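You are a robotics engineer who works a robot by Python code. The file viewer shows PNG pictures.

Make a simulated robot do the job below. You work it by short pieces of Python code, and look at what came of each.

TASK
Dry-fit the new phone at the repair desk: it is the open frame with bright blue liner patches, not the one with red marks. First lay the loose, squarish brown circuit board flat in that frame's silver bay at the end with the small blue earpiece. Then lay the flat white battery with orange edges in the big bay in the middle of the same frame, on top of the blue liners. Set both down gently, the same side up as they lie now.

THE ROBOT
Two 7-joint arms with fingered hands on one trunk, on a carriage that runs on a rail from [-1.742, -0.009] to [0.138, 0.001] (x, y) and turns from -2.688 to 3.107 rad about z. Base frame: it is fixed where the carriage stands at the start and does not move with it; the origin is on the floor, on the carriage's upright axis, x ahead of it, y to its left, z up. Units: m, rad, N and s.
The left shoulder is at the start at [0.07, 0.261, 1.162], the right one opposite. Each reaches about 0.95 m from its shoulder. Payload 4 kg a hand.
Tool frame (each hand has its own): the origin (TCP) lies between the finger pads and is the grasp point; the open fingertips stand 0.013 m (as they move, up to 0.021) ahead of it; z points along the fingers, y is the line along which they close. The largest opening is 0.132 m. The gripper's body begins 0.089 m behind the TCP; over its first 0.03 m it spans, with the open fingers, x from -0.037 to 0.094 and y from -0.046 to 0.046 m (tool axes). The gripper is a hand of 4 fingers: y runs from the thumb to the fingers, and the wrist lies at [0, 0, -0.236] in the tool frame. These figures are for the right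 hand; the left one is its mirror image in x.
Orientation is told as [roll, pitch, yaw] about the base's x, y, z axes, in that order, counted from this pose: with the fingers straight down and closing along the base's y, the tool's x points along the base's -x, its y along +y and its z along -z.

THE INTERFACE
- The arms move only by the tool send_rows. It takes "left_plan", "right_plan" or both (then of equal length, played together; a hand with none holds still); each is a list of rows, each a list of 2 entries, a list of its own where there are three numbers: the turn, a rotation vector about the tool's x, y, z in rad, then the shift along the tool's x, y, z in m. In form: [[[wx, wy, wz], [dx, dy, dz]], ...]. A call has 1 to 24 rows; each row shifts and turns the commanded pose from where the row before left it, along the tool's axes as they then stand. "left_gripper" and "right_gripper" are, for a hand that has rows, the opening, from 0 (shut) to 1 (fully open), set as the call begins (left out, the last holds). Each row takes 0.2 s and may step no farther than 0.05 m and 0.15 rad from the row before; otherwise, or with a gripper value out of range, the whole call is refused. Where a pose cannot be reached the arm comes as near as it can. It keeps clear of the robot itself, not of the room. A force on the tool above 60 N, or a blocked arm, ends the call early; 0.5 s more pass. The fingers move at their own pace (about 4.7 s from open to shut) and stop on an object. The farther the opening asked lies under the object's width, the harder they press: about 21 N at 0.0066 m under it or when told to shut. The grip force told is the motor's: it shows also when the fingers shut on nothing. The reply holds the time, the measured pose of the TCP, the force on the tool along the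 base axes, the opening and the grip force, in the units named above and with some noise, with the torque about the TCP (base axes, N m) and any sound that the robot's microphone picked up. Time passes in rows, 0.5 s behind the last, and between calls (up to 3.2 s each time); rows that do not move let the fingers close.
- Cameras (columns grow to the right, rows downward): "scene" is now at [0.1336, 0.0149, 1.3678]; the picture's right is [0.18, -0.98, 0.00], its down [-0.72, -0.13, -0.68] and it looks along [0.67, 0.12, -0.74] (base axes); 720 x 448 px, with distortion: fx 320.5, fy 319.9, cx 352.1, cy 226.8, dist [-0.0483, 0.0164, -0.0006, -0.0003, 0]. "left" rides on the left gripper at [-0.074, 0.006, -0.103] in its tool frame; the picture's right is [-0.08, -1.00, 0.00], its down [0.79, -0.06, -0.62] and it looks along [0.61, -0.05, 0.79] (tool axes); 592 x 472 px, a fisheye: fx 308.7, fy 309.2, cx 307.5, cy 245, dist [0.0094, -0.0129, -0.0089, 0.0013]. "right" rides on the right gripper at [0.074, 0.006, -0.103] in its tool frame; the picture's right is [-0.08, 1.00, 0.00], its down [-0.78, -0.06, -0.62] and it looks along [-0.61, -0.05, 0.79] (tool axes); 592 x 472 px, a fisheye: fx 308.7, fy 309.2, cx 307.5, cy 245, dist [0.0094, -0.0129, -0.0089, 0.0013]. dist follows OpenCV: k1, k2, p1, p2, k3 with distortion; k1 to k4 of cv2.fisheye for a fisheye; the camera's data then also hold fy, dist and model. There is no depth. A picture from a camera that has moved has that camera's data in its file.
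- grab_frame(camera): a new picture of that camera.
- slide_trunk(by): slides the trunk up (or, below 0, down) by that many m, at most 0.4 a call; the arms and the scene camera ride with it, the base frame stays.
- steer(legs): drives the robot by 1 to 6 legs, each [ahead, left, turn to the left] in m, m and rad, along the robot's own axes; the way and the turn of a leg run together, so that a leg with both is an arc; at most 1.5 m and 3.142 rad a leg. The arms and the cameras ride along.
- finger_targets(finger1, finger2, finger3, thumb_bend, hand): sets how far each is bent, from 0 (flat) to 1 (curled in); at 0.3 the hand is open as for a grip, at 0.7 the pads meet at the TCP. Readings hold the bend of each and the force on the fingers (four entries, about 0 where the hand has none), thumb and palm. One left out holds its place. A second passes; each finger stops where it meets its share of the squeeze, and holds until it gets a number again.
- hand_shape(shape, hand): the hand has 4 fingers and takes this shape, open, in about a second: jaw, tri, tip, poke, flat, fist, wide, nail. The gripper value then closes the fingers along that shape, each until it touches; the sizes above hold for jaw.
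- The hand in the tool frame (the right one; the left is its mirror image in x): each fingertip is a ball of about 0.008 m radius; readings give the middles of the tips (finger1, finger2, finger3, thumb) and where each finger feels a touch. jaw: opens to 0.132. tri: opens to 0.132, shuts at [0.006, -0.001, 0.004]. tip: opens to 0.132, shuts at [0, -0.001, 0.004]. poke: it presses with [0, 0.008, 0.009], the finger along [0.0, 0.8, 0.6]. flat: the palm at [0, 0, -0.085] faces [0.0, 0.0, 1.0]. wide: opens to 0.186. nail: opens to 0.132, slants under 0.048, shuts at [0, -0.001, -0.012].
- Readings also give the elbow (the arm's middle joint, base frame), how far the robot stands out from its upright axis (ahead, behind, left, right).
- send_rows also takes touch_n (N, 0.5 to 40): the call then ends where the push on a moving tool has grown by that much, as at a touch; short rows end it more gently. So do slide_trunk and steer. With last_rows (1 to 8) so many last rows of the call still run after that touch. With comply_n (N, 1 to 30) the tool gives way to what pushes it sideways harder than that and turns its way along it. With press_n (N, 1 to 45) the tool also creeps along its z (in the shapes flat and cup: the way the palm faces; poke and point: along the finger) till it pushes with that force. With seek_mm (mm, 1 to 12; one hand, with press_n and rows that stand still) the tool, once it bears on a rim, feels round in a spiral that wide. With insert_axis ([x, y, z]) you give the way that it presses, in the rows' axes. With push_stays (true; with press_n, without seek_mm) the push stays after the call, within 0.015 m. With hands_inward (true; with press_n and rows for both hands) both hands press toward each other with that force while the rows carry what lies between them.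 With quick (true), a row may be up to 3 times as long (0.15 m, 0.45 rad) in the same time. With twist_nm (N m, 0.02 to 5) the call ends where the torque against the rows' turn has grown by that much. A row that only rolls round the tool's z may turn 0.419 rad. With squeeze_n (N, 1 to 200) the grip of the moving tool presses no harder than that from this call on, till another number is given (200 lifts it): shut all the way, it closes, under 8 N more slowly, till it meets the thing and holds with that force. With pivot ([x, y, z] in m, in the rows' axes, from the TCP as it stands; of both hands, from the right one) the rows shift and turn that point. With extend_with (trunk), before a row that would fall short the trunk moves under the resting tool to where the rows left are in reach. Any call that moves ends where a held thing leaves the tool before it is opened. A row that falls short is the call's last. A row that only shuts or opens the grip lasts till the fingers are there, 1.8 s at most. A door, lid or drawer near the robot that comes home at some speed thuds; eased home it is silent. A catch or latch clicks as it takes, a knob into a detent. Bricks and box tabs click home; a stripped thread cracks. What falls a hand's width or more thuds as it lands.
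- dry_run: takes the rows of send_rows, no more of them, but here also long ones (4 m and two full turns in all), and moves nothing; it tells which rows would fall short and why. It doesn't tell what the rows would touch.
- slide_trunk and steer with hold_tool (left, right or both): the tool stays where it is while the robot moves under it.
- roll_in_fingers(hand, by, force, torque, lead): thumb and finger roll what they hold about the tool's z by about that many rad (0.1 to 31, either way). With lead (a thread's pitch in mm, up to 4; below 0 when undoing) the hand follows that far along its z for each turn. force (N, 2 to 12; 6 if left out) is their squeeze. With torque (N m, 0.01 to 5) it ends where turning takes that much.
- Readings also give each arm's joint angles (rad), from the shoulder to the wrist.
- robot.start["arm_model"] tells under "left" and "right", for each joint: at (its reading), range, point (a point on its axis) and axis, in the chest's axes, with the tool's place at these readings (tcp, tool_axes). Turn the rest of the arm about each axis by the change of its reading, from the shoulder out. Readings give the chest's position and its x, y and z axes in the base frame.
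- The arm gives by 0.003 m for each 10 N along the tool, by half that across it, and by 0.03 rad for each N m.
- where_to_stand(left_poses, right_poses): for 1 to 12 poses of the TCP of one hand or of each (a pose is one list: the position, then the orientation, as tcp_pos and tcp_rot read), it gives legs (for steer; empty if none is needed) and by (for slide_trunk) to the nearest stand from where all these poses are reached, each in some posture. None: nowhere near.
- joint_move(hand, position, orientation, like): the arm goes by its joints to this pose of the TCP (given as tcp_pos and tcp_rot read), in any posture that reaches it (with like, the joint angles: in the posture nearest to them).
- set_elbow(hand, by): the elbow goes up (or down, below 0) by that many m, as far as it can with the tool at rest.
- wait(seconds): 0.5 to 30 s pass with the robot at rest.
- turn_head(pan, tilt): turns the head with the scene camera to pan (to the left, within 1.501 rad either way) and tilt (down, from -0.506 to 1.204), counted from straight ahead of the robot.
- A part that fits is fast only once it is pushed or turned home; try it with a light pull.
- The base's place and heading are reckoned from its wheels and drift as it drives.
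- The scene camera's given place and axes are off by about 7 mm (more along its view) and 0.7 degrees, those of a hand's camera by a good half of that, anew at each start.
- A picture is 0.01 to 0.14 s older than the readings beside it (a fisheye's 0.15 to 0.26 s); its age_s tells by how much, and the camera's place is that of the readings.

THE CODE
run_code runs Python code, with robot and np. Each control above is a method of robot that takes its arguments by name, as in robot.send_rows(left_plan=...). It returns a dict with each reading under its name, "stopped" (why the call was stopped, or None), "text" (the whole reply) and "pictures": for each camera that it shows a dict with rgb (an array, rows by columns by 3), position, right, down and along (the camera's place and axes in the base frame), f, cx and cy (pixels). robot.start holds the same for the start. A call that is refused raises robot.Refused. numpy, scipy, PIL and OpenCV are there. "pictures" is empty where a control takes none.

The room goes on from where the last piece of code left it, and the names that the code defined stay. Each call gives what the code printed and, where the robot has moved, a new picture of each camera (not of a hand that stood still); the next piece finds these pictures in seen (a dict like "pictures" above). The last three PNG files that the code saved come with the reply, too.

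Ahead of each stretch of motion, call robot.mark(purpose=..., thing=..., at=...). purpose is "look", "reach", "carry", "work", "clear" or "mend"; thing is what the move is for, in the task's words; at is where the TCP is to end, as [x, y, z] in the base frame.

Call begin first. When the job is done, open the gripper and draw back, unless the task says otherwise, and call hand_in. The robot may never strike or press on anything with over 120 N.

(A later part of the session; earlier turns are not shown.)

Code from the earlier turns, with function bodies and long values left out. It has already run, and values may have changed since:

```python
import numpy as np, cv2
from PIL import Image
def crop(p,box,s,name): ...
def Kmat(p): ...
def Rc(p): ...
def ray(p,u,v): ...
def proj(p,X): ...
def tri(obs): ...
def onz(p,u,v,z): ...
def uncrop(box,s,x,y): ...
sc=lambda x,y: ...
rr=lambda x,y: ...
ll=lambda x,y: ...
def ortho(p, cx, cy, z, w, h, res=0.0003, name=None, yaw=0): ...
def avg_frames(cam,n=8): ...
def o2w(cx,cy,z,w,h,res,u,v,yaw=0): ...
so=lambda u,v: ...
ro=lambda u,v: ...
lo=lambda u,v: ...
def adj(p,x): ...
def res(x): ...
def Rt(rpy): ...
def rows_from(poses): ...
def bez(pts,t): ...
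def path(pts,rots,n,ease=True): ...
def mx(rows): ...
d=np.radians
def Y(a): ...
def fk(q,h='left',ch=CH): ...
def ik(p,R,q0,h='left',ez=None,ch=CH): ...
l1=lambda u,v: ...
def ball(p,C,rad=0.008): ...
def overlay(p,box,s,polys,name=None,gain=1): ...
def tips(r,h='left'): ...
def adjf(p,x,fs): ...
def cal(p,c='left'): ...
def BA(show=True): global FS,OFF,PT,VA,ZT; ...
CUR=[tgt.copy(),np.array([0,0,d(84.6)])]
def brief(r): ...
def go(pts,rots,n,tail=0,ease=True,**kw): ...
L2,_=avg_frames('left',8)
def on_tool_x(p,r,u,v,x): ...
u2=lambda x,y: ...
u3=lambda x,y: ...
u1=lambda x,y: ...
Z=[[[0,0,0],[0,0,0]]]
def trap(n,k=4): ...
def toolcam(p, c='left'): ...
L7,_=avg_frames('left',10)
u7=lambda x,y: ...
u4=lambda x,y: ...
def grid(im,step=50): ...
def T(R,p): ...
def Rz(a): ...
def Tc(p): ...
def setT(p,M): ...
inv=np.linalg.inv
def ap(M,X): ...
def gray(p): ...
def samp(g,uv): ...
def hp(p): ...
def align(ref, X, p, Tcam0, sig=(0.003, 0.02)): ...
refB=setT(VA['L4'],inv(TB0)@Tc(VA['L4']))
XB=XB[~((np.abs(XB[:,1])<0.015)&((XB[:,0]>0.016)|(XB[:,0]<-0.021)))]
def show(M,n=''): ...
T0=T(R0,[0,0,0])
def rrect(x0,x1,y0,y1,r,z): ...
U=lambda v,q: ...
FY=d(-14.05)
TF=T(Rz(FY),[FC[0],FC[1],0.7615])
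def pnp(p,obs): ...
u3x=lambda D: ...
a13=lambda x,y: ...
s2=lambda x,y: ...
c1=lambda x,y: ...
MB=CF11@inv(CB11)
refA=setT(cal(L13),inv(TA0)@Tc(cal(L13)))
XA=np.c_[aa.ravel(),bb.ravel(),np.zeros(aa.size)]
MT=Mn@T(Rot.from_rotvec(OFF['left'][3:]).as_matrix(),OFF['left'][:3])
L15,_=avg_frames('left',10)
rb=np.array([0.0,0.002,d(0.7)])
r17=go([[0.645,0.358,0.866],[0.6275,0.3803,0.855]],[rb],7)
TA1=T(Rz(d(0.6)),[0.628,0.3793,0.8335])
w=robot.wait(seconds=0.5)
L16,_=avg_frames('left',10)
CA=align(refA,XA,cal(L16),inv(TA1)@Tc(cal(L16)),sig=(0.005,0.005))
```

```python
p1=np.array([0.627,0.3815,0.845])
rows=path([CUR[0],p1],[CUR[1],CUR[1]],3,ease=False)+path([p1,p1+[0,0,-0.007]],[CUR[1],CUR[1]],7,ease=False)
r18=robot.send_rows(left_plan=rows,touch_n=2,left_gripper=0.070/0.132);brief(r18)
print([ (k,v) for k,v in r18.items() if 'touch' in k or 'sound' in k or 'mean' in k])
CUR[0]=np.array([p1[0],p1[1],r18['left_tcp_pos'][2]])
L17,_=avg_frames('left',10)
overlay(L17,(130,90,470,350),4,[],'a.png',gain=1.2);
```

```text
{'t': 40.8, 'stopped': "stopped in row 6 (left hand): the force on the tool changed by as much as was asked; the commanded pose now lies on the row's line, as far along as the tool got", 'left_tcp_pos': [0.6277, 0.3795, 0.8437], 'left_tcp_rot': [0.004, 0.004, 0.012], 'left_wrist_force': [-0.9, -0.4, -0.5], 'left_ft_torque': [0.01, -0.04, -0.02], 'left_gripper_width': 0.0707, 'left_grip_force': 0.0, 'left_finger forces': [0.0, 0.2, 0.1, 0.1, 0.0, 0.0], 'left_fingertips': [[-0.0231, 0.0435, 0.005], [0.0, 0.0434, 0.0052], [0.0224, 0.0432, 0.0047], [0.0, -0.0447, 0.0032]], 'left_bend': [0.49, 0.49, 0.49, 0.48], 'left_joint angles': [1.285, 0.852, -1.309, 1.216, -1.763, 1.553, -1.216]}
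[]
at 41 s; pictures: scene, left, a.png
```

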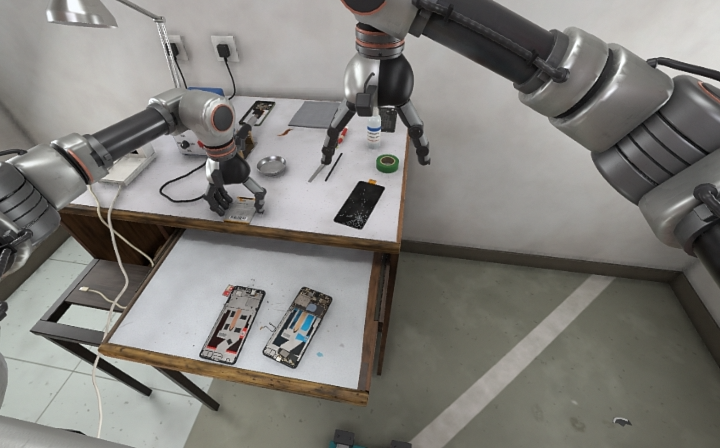

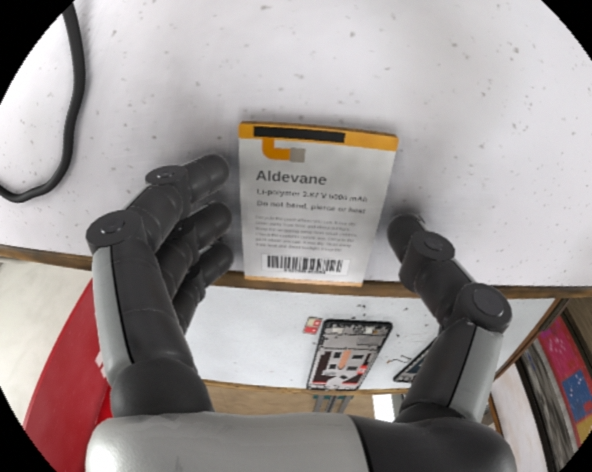

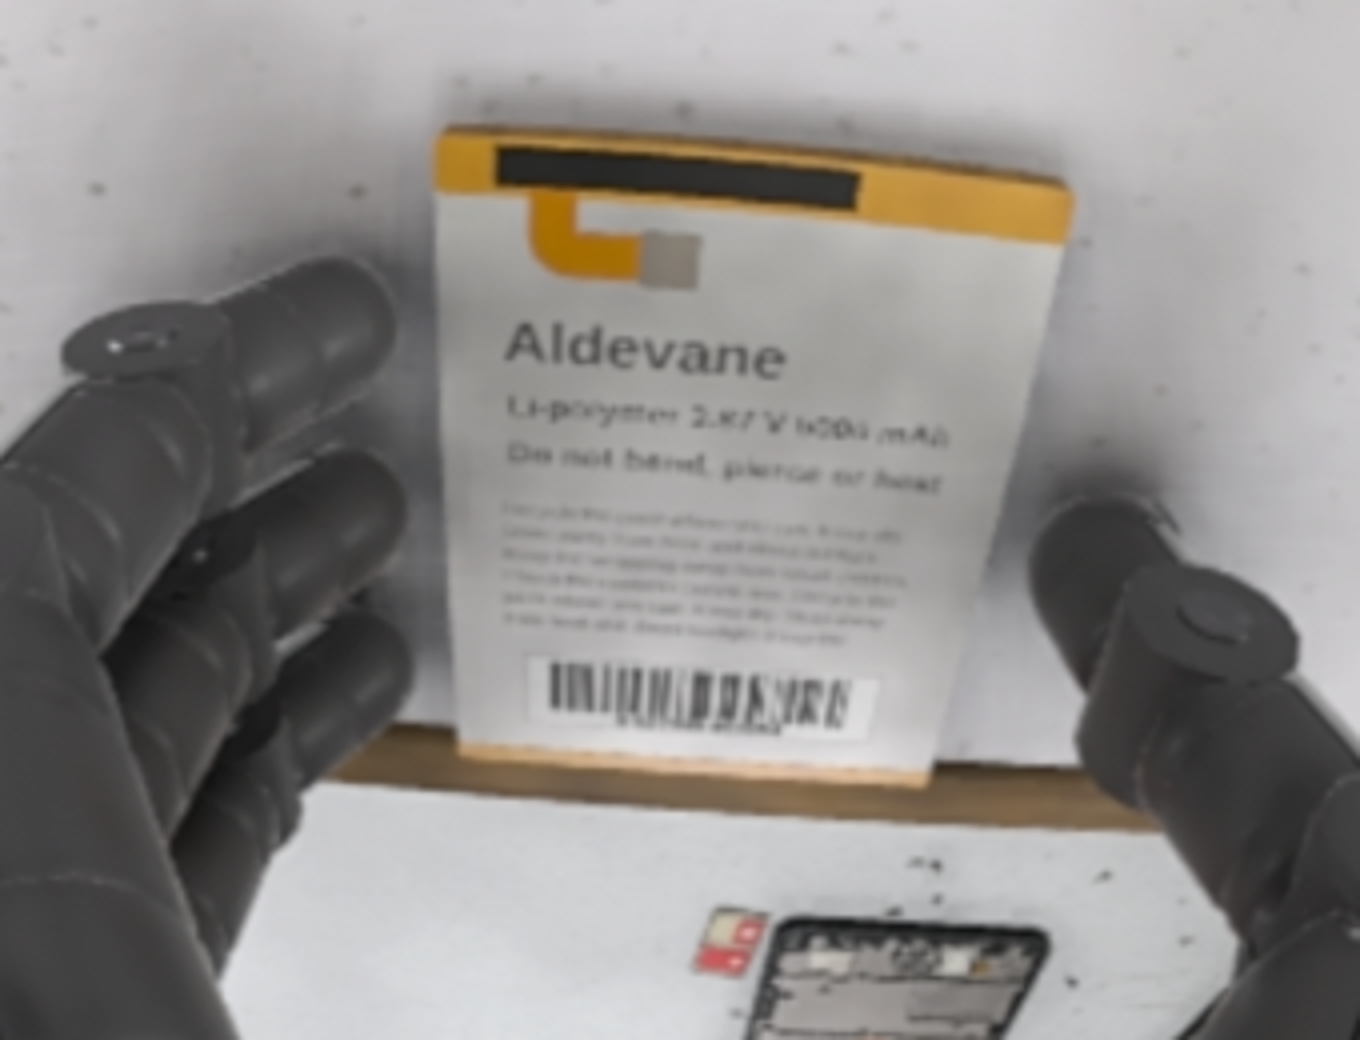

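```python
r19=robot.send_rows(left_plan=[[[0,0,0],[0,0,0.0003]]]+Z*4,left_gripper=0,squeeze_n=9);brief(r19);CUR[0][2]-=0.0003
print([ (k,v) for k,v in r19.items() if 'touch' in k or 'sound' in k or 'mean' in k])
L18,_=avg_frames('left',10)
overlay(L18,(130,90,470,350),4,[],'a.png',gain=1.2);
```

```text
{'t': 43.0, 'stopped': None, 'left_tcp_pos': [0.6269, 0.3789, 0.8476], 'left_tcp_rot': [0.007, 0.004, 0.011], 'left_wrist_force': [0.3, 0.8, 7.1], 'left_ft_torque': [0.2, 0.02, 0.0], 'left_gripper_width': 0.0446, 'left_grip_force': 8.7, 'left_finger forces': [3.1, 3.1, 2.9, 0.0, 5.0, 0.0], 'left_fingertips': [[-0.0228, 0.0304, 0.0051], [-0.0001, 0.0295, 0.0045], [0.0226, 0.0296, 0.0051], [-0.0004, -0.0309, 0.0031]], 'left_bend': [0.57, 0.57, 0.57, 0.56], 'left_joint angles': [1.288, 0.852, -1.309, 1.216, -1.765, 1.557, -1.215]}
[('left_mean force', [-0.25, 0.5, 4.23]), ('left_touch', [[-0.0224, 0.0298, 0.0126], [-0.0009, 0.0301, 0.0133], [0.0236, 0.0295, 0.0136], [-0.0018, -0.0339, 0.0128]]), ('right_mean force', [0.04, -0.12, 0.05])]
at 43 s; pictures: scene, left, a.png
```

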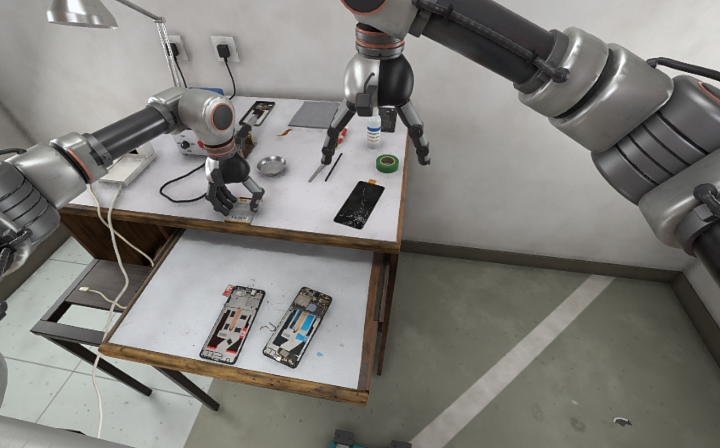

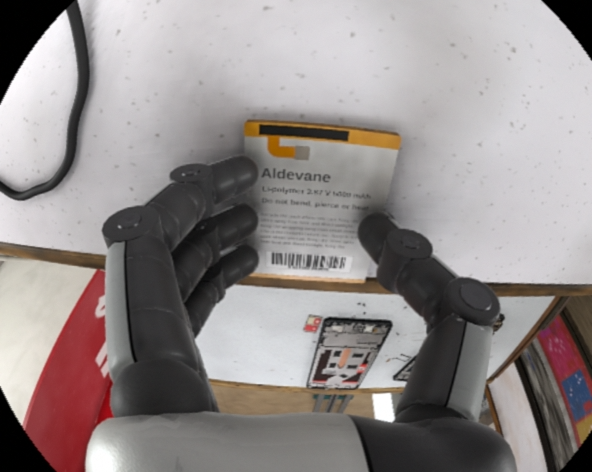

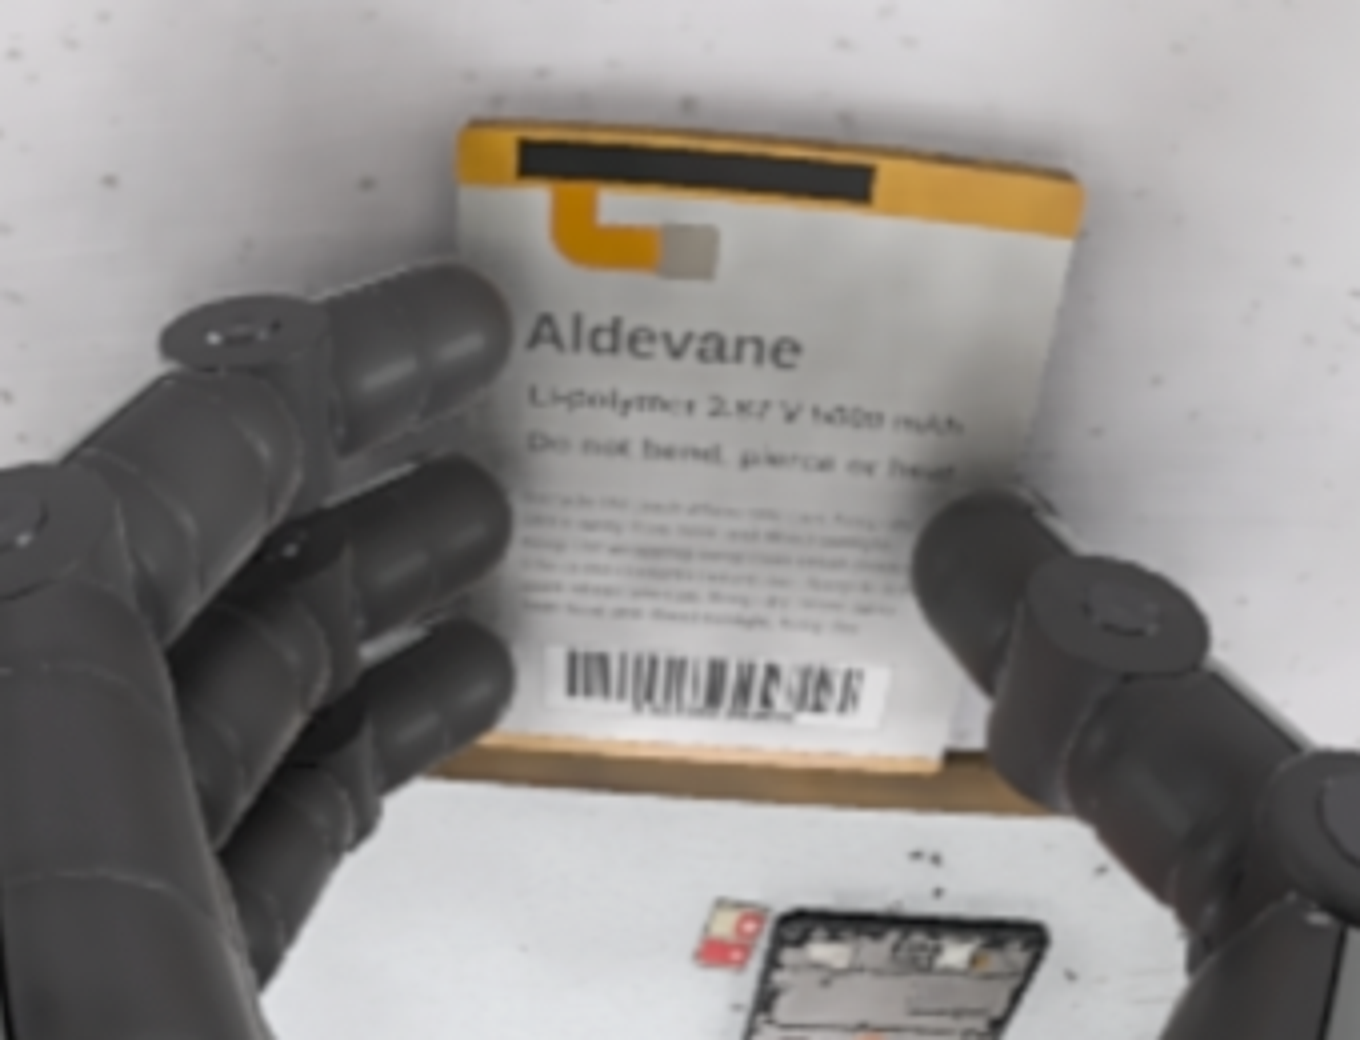

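```python
TA1=T(Rz(d(0.45)),[0.628,0.3799,0.8335]);refA=setT(cal(L16),inv(TA1)@Tc(cal(L16)))
XA=XA[np.abs(XA[:,1])<0.0225]
for p in [L17,L18]:
    CA=align(refA,XA,cal(p),inv(TA1)@Tc(cal(p)),sig=(0.005,0.01));show(T0@MT@inv(CA),'battery top in tool-down axes')
print(r18['chest position'],r19['chest position'],r19['text'][:200])
# thickness from the side view L1
for q in [(820,158),(846,180),(648,625),(668,650)]: print(q,onz(VA['L1'],*uncrop((430,195),7,*q),0.8335),VA['L1']['position'])
Image.fromarray(np.hstack([overlay(L18,(205,140,285,290),8,[],gain=1.8),overlay(L18,(345,140,425,290),8,[],gain=1.8)])).save('a.png')
Image.fromarray(np.hstack([overlay(L2,(520,280,592,380),9,[],gain=1.2),overlay(L7,(0,310,100,410),9,[],gain=1.2)])).save('b.png')
```

```text
ncc 0.967 [ 0.0002  0.001  -0.0008  0.0004 -0.0027 -0.0016]
battery top in tool-down axes [ 0.0011 -0.0003 -0.0098] [-0.1579 -0.2754 -0.2603]
ncc 0.955 [ 0.0003  0.003  -0.0016 -0.0054 -0.0051 -0.0013]
battery top in tool-down axes [ 0.001  -0.0022 -0.0126] [-0.1325 -0.0024 -0.2086]
[0.0008, 0.0003, 1.1632] [0.0002, -0.0007, 1.1635] t: 43.0
left_tcp_pos: [0.6269, 0.3789, 0.8476]
left_tcp_rot: [0.007, 0.004, 0.011]
left_wrist_force: [0.3, 0.8, 7.1]
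left_mean force: [-0.25, 0.5, 4.23]
left_ft_torque: [0.2, 0.02, 0.0]
left_gripper_w
(820, 158) [0.6156 0.3627 0.8335] [0.4645 0.4502 0.9671]
(846, 180) [0.6207 0.3604 0.8335] [0.4645 0.4502 0.9671]
(648, 625) [0.6234 0.3016 0.8335] [0.4645 0.4502 0.9671]
(668, 650) [0.629  0.2971 0.8335] [0.4645 0.4502 0.9671]
at 43 s; pictures: a.png, b.png
```

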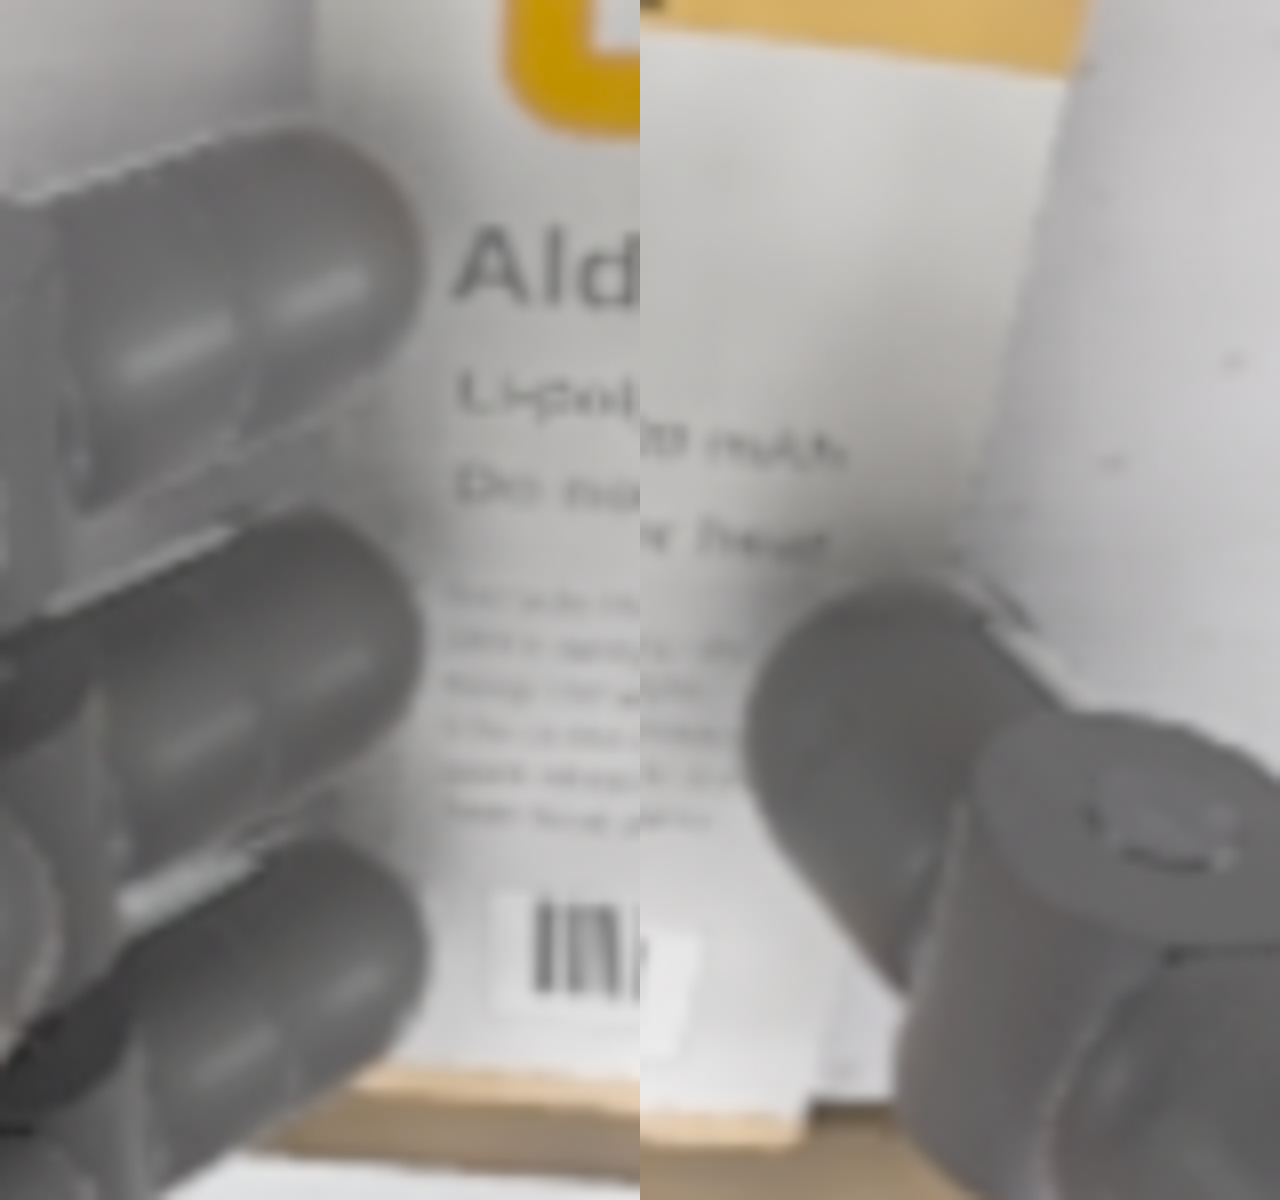

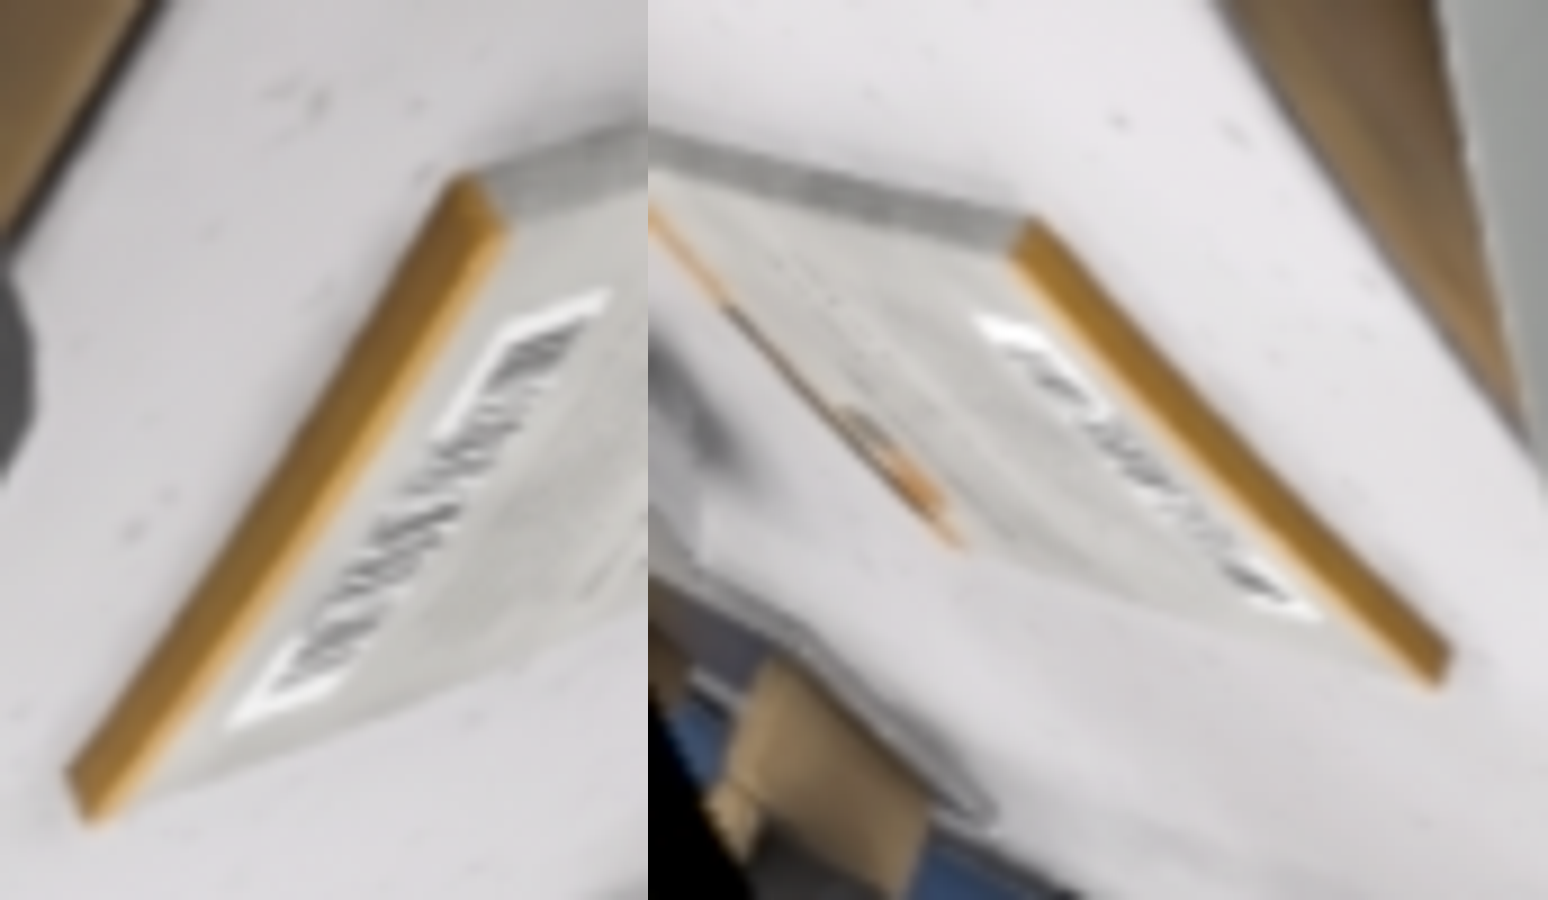

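```python
robot.mark(purpose="carry",thing="white battery with orange edges",at=[0.382,0.184,0.776])
r20=go([CUR[0]+[0,0,0.012]],[CUR[1]],6,tail=2)
print([ (k,v) for k,v in r20.items() if 'touch' in k or 'sound' in k or 'mean' in k])
L19,_=avg_frames('left',10)
CA=align(refA,XA,cal(L19),CA,sig=(0.01,0.05));show(T0@MT@inv(CA),'battery top in tool-down axes')
overlay(L19,(130,90,470,350),4,[],'a.png',gain=1.2);
```

```text
{'t': 44.7, 'stopped': None, 'left_tcp_pos': [0.6282, 0.3818, 0.8563], 'left_tcp_rot': [0.0, 0.005, 0.012], 'left_wrist_force': [0.0, 0.1, -0.6], 'left_ft_torque': [0.02, -0.01, 0.01], 'left_gripper_width': 0.0439, 'left_grip_force': 8.7, 'left_finger forces': [1.8, 1.7, 1.7, 0.0, 5.0, 0.1], 'left_fingertips': [[-0.0228, 0.0304, 0.0051], [-0.0001, 0.0295, 0.0045], [0.0226, 0.0296, 0.0051], [-0.0004, -0.0309, 0.0031]], 'left_bend': [0.57, 0.57, 0.57, 0.57], 'left_joint angles': [1.3, 0.855, -1.304, 1.22, -1.758, 1.573, -1.218]}
[('left_mean force', [-0.17, 0.19, -0.48]), ('left_touch', [[-0.0217, 0.0302, 0.0147], [0.0014, 0.03, 0.0148], [0.0243, 0.0297, 0.0147], [-0.0021, -0.0338, 0.0144]]), ('right_mean force', [-0.14, 0.51, 0.1])]
ncc 0.905 [-0.0006 -0.0001 -0.0001  0.0054  0.0231 -0.0006]
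battery top in tool-down axes [ 0.0016 -0.0021 -0.0125] [-0.4417 -1.3284 -0.17  ]
at 45 s; pictures: scene, left, a.png
```

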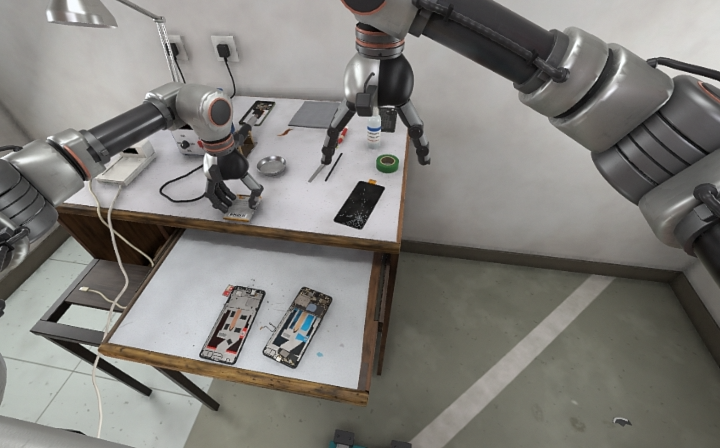

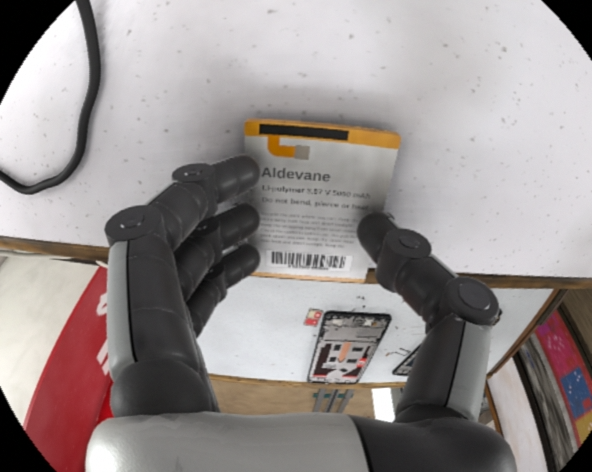

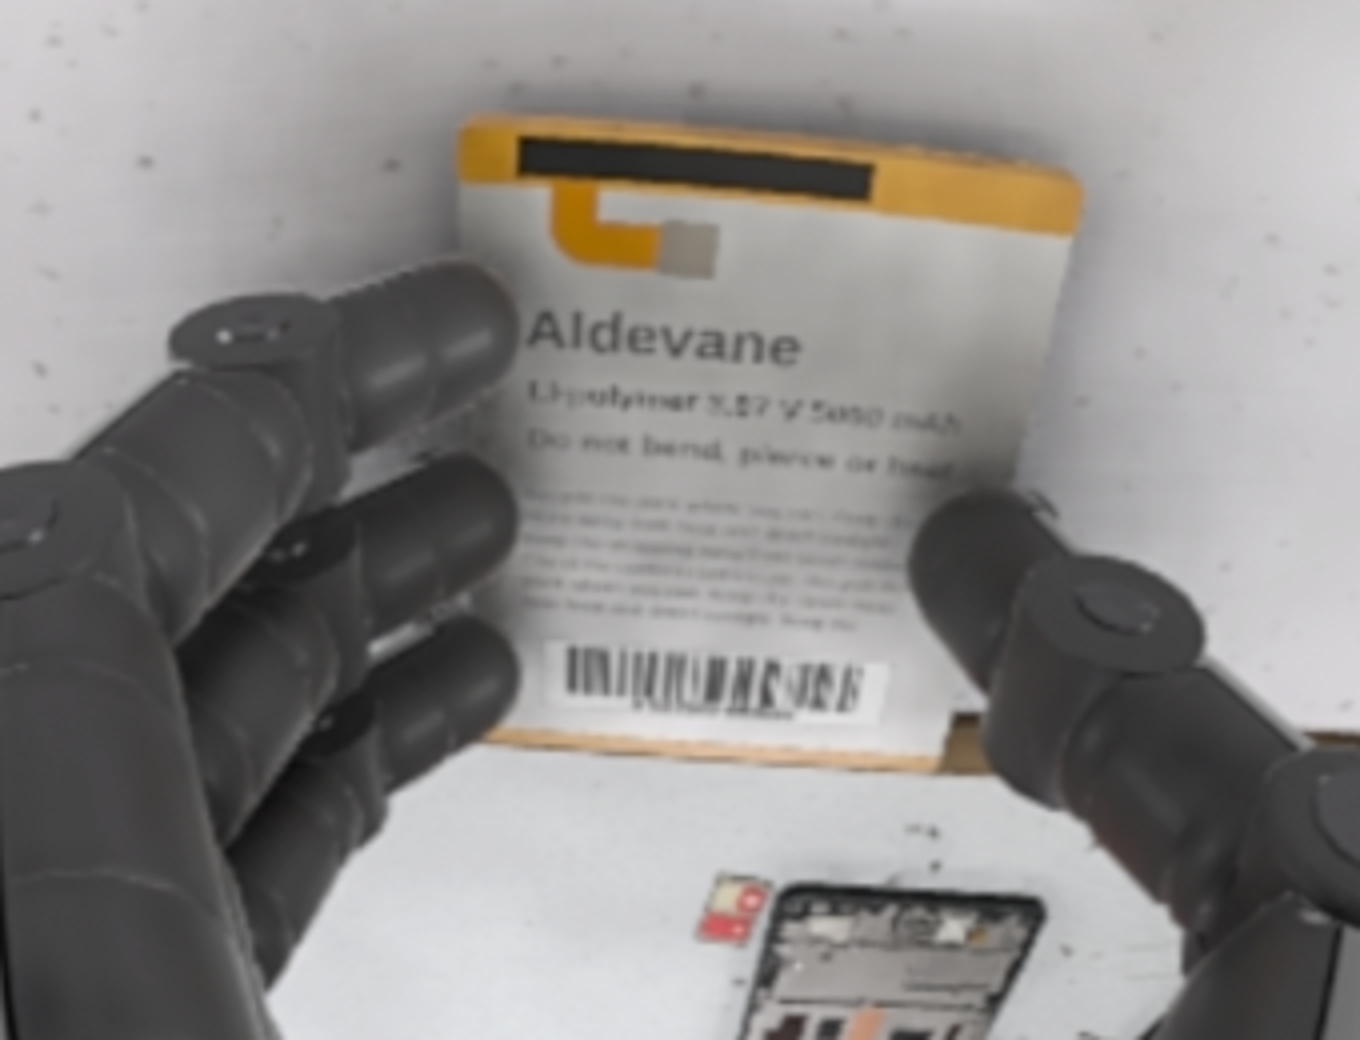

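```python
w=robot.wait(seconds=1.5);print(w['left_finger forces'],w['left_gripper_width'],w['left_touch'],w['left_mean force'])
L20,_=avg_frames('left',10)
CA2=align(setT(cal(L19),CA),XA,cal(L20),CA,sig=(0.01,0.05));show(T0@MT@inv(CA2),'battery top in tool-down axes')
XA2=XA[np.abs(XA[:,0])<0.038]
CA2=align(refA,XA2,cal(L20),CA,sig=(0.01,0.05));show(T0@MT@inv(CA2),'inner part only')
Image.fromarray(grid(ortho(refA,0,0,0,0.09,0.11,0.0001))).save('a.png')
TAgoal=TF@T(np.eye(3),[-0.0667,0.003,0.0025])
show(TAgoal@CA2@inv(MT)@T0,'tool goal')
```

```text
[1.8, 1.7, 1.7, 0.0, 4.9, 0.1] 0.0439 [[-0.0216, 0.0296, 0.0136], [0.0, 0.03, 0.0141], [0.0241, 0.0309, 0.0136], [-0.0015, -0.0342, 0.0127]] [-0.17, 0.17, -0.62]
ncc 1.0 [ 0.     -0.      0.      0.0001 -0.0003 -0.    ]
battery top in tool-down axes [ 0.0016 -0.0021 -0.0125] [-0.4454 -1.3106 -0.1692]
ncc 0.941 [ 0.0007  0.      0.0009  0.001  -0.0269  0.0006]
inner part only [ 0.0009 -0.0021 -0.0134] [-0.4967  0.2126 -0.2156]
tool goal [0.3815 0.1868 0.7774] [  0.4959  -0.2145 -13.8363]
at 46 s; pictures: scene, a.png
```

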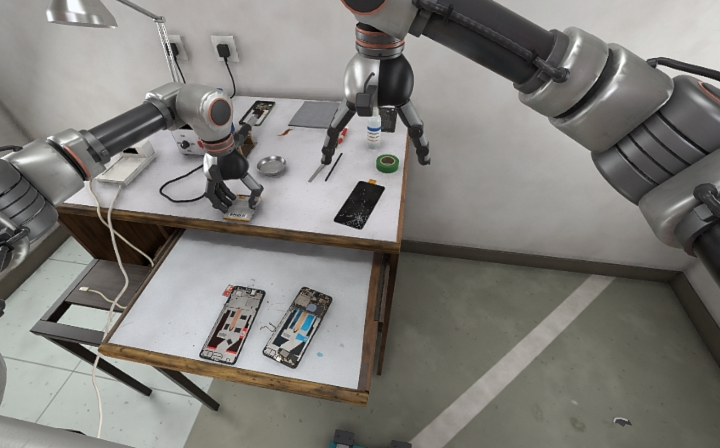

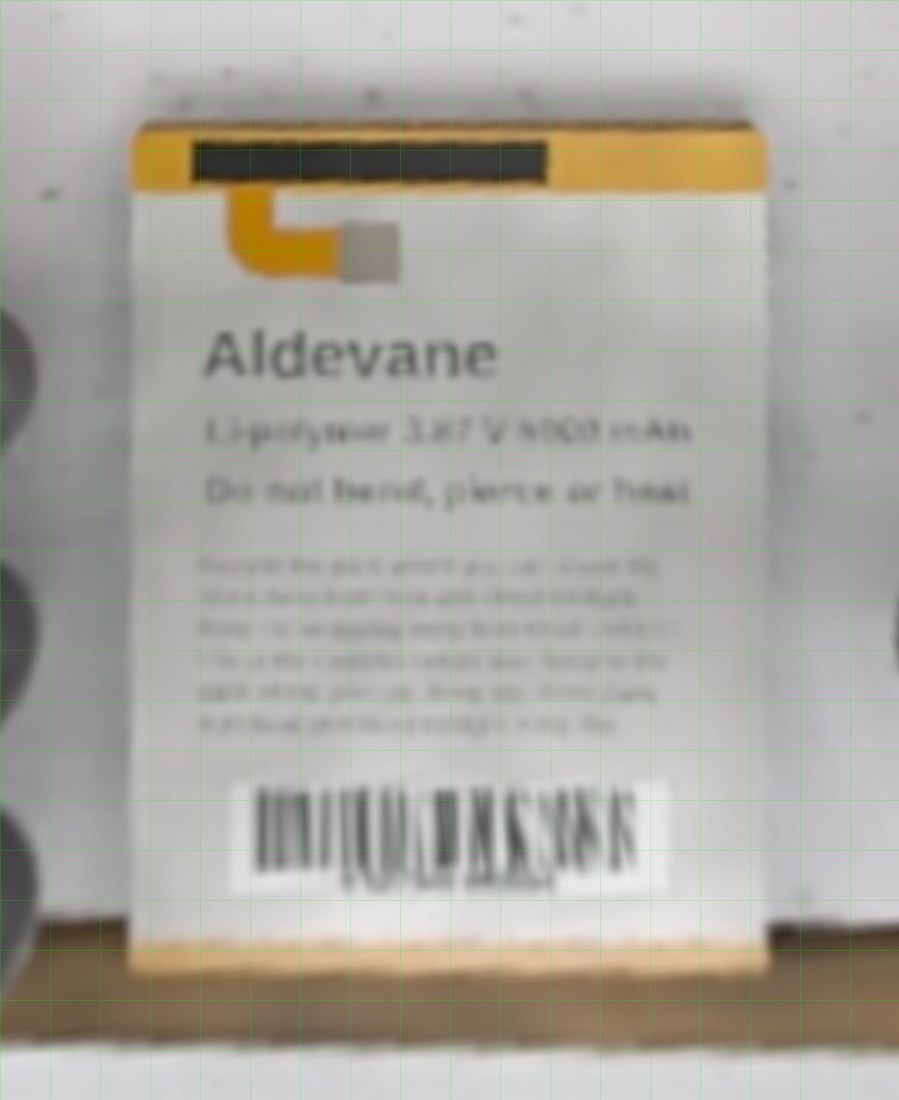

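```python
CA=CA2
robot.mark(purpose="carry",thing="white battery with orange edges",at=[0.3812,0.1868,0.7775])
rg=np.array([d(0.4),d(-0.3),d(-13.8)])
r21=go([[0.585,0.352,0.885],[0.385,0.195,0.87],[0.3803,0.187,0.794]],[rg],22,tail=2)
print([ (k,v) for k,v in r21.items() if 'touch' in k or 'sound' in k or 'mean' in k])
L21,_=avg_frames('left',10)
overlay(L21,(130,0,490,340),4,[],'a.png',gain=1.2);
```

```text
{'t': 51.1, 'stopped': None, 'left_tcp_pos': [0.3807, 0.1875, 0.7935], 'left_tcp_rot': [0.007, -0.004, -0.242], 'left_wrist_force': [0.4, -0.6, -0.9], 'left_ft_torque': [-0.02, -0.02, -0.03], 'left_gripper_width': 0.0439, 'left_grip_force': 9.0, 'left_finger forces': [1.8, 2.0, 1.7, 0.0, 4.9, 0.1], 'left_fingertips': [[-0.0228, 0.0304, 0.0051], [-0.0001, 0.0295, 0.0045], [0.0226, 0.0296, 0.0051], [-0.0004, -0.0309, 0.0031]], 'left_bend': [0.57, 0.57, 0.57, 0.57], 'left_joint angles': [1.114, 0.817, -1.433, 2.124, -1.948, 1.569, -0.527]}
[('left_mean force', [0.42, 0.16, -0.78]), ('left_touch', [[-0.0218, 0.0305, 0.0139], [0.0015, 0.0297, 0.0142], [0.0246, 0.0295, 0.0141], [-0.0003, -0.0342, 0.0133]]), ('right_mean force', [-0.38, -0.27, 0.16])]
at 51 s; pictures: scene, left, a.png
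```

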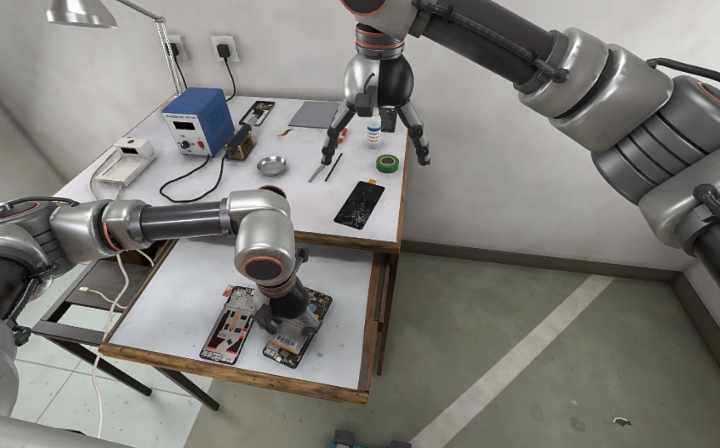

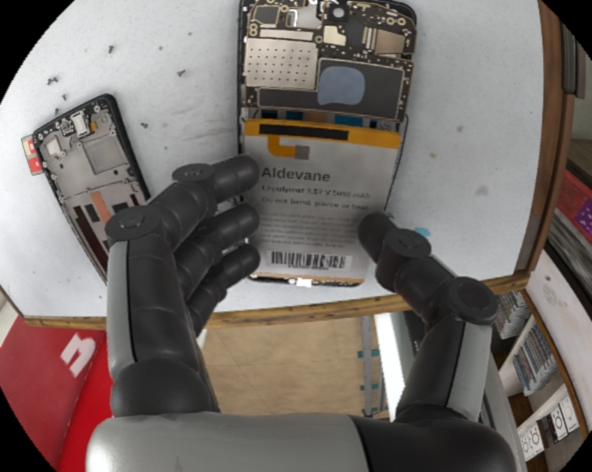

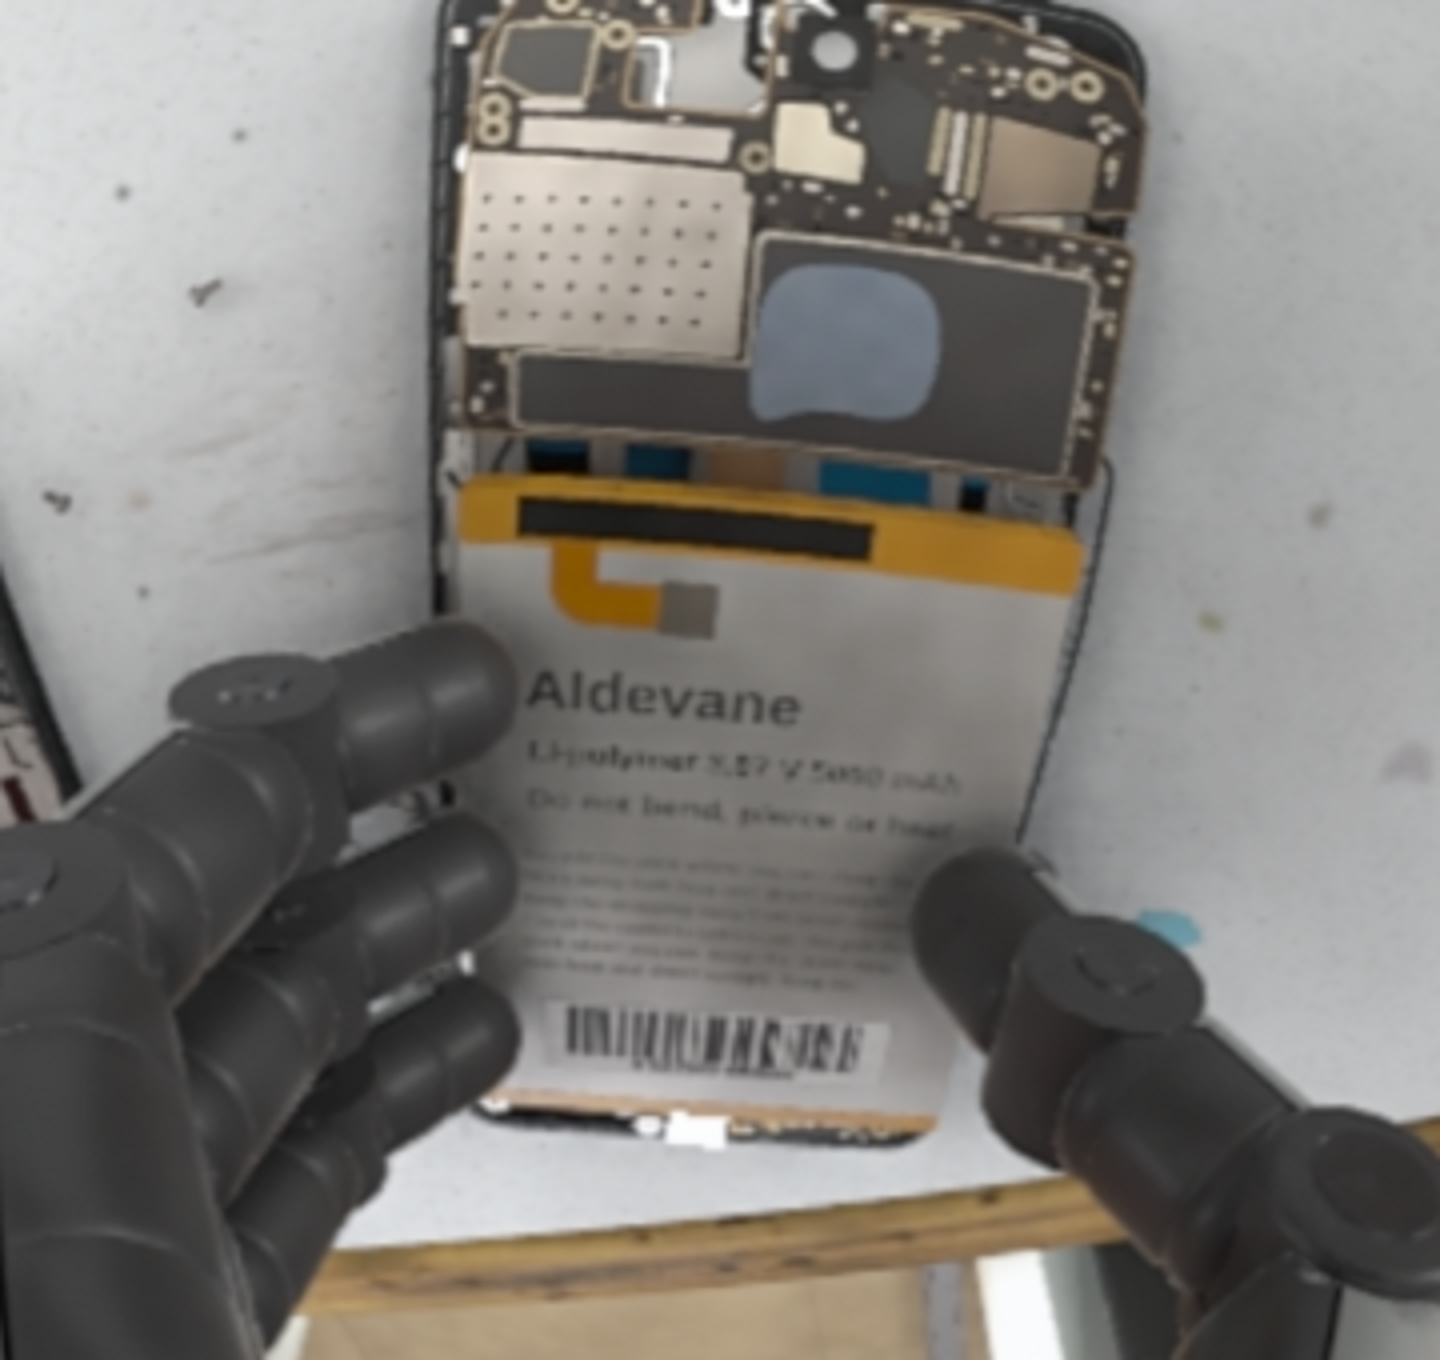

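```python
u4x=lambda D:{k:uncrop((130,0),4,*q) for k,q in D.items()}
P21=pnp(cal(L21),u4x({'t_grey':(1410,766),'t_s4':(1319,515),'t_s10':(1211,621),'t_spot2':(204,292),'t_spot3':(58,501),'t_s8':(123,192)})|{'t_spot1':(111,48.5)})
CF21=inv(TF)@Tc(P21)
CA=align(refA,XA2,cal(L21),CA,sig=(0.002,0.01))
show(CF21@inv(CA),'battery in frame (goal -0.0665 0.003)')
uv=proj(setT(cal(L21),inv(MB)@CF21),XB)
CBn=align(refB,XB[uv[:,1]>6],cal(L21),inv(MB)@CF21,sig=(0.003,0.005));show(CF21@inv(CBn),'board in frame');show(MB@CBn@inv(CA),'battery via board')
Image.fromarray(grid(ortho(setT(P21,CF21),-0.005,0.0025,0.0012,0.10,0.08,0.0001))).save('a.png')
Image.fromarray(grid(ortho(setT(P21,CF21),-0.05,0.0,0.0005,0.10,0.18,0.00015),100)).save('b.png')
```

```text
pnp rms px 0.2086178960055202 [ 0.0015  0.0006  0.0009  0.0027 -0.004  -0.0009]
ncc 0.946 [-0.0001 -0.     -0.0003  0.001   0.0017  0.0001]
battery in frame (goal -0.0665 0.003) [-0.0679  0.0017  0.0177] [ 0.1734 -0.2269 -0.2242]
ncc 0.822 [ 0.0003  0.0014  0.0005 -0.0043 -0.0019 -0.0035]
board in frame [0.0021 0.001  0.0018] [-2.4193  1.0997  0.5091]
battery via board [-0.0677  0.0034  0.018 ] [-0.076  -0.3451 -0.4166]
at 51 s; pictures: a.png, b.png
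```

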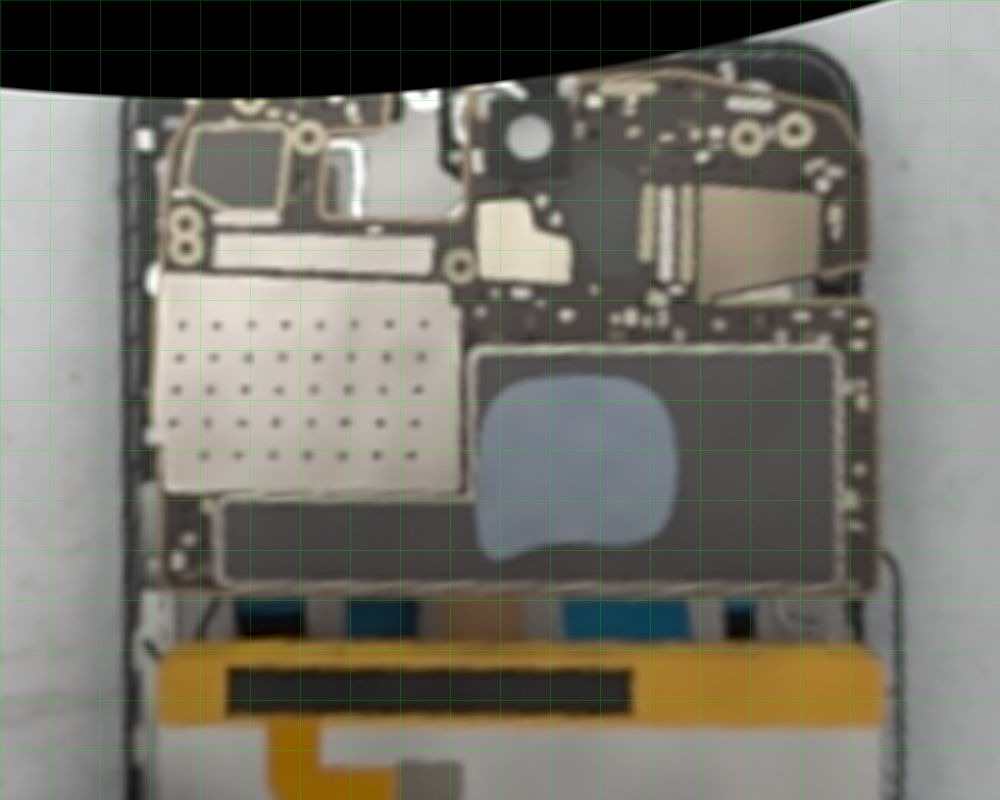

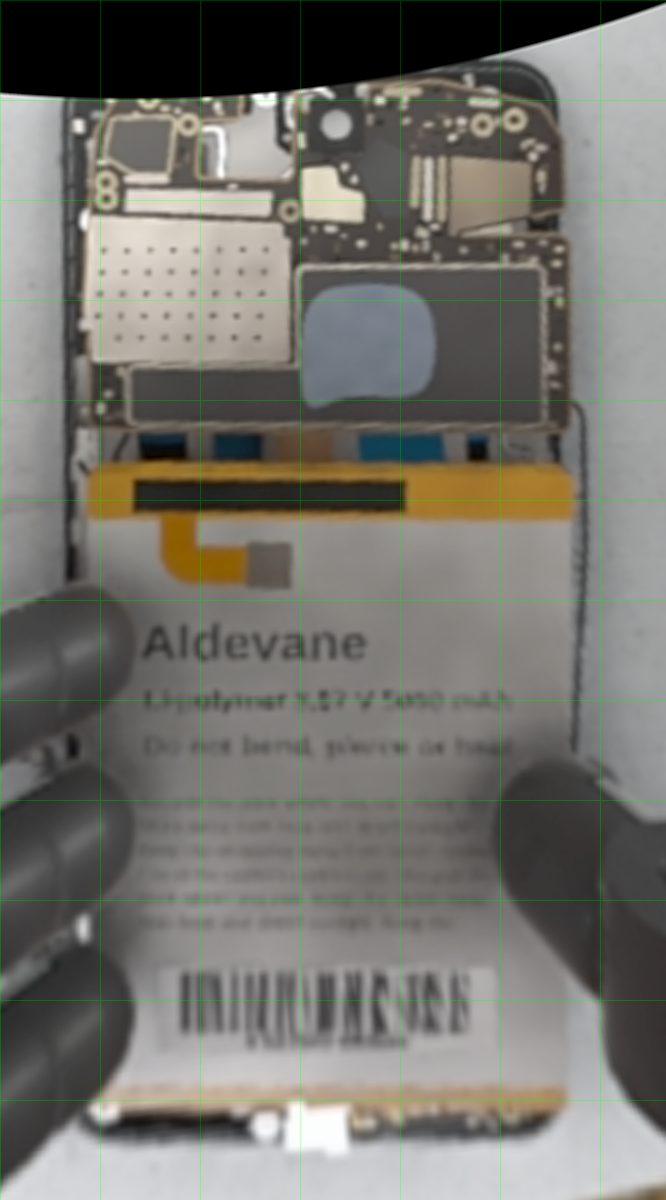

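```python
r22=go([CUR[0]+Rz(FY)@[0.0007,0.0014,-0.0095]],[CUR[1]+[0,d(0.2),d(0.3)]],5,tail=2,touch_n=2)
L22,_=avg_frames('left',10)
ref21=setT(P21,CF21);MBn=CF21@inv(CBn)
XBf=ap(MBn,XB[XB[:,0]<0.012])
CF22=align(ref21,XBf,cal(L22),CF21@inv(Tc(cal(L21)))@Tc(cal(L22)),sig=(0.002,0.002))
CA=align(refA,XA2,cal(L22),CA,sig=(0.002,0.01))
show(CF22@inv(CA),'battery in frame (goal -0.0667 0.0032)')
overlay(L22,(130,0,510,340),4,[],'a.png',gain=1.3)
Image.fromarray(grid(ortho(setT(cal(L22),CF22),-0.05,0.0,0.0005,0.10,0.18,0.00015),100)).save('b.png')
```

```text
{'t': 52.7, 'stopped': None, 'left_tcp_pos': [0.3815, 0.188, 0.7849], 'left_tcp_rot': [0.007, -0.004, -0.242], 'left_wrist_force': [-0.2, -0.4, 0.0], 'left_ft_torque': [-0.04, -0.03, -0.02], 'left_gripper_width': 0.0439, 'left_grip_force': 8.6, 'left_finger forces': [1.8, 1.9, 1.6, 0.1, 4.8, 0.0], 'left_fingertips': [[-0.0228, 0.0304, 0.0051], [-0.0001, 0.0295, 0.0045], [0.0226, 0.0296, 0.0051], [-0.0004, -0.0309, 0.0031]], 'left_bend': [0.57, 0.57, 0.57, 0.57], 'left_joint angles': [1.1, 0.819, -1.44, 2.112, -1.963, 1.553, -0.538]}
ncc 0.987 [ 0.0002  0.0001  0.0001 -0.0001 -0.      0.0002]
ncc 0.945 [ 0.     -0.      0.     -0.0005 -0.0007 -0.    ]
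battery in frame (goal -0.0667 0.0032) [-0.0674  0.0033  0.0084] [ 0.2247 -0.2083 -0.2364]
at 53 s; pictures: scene, left, a.png, b.png
```

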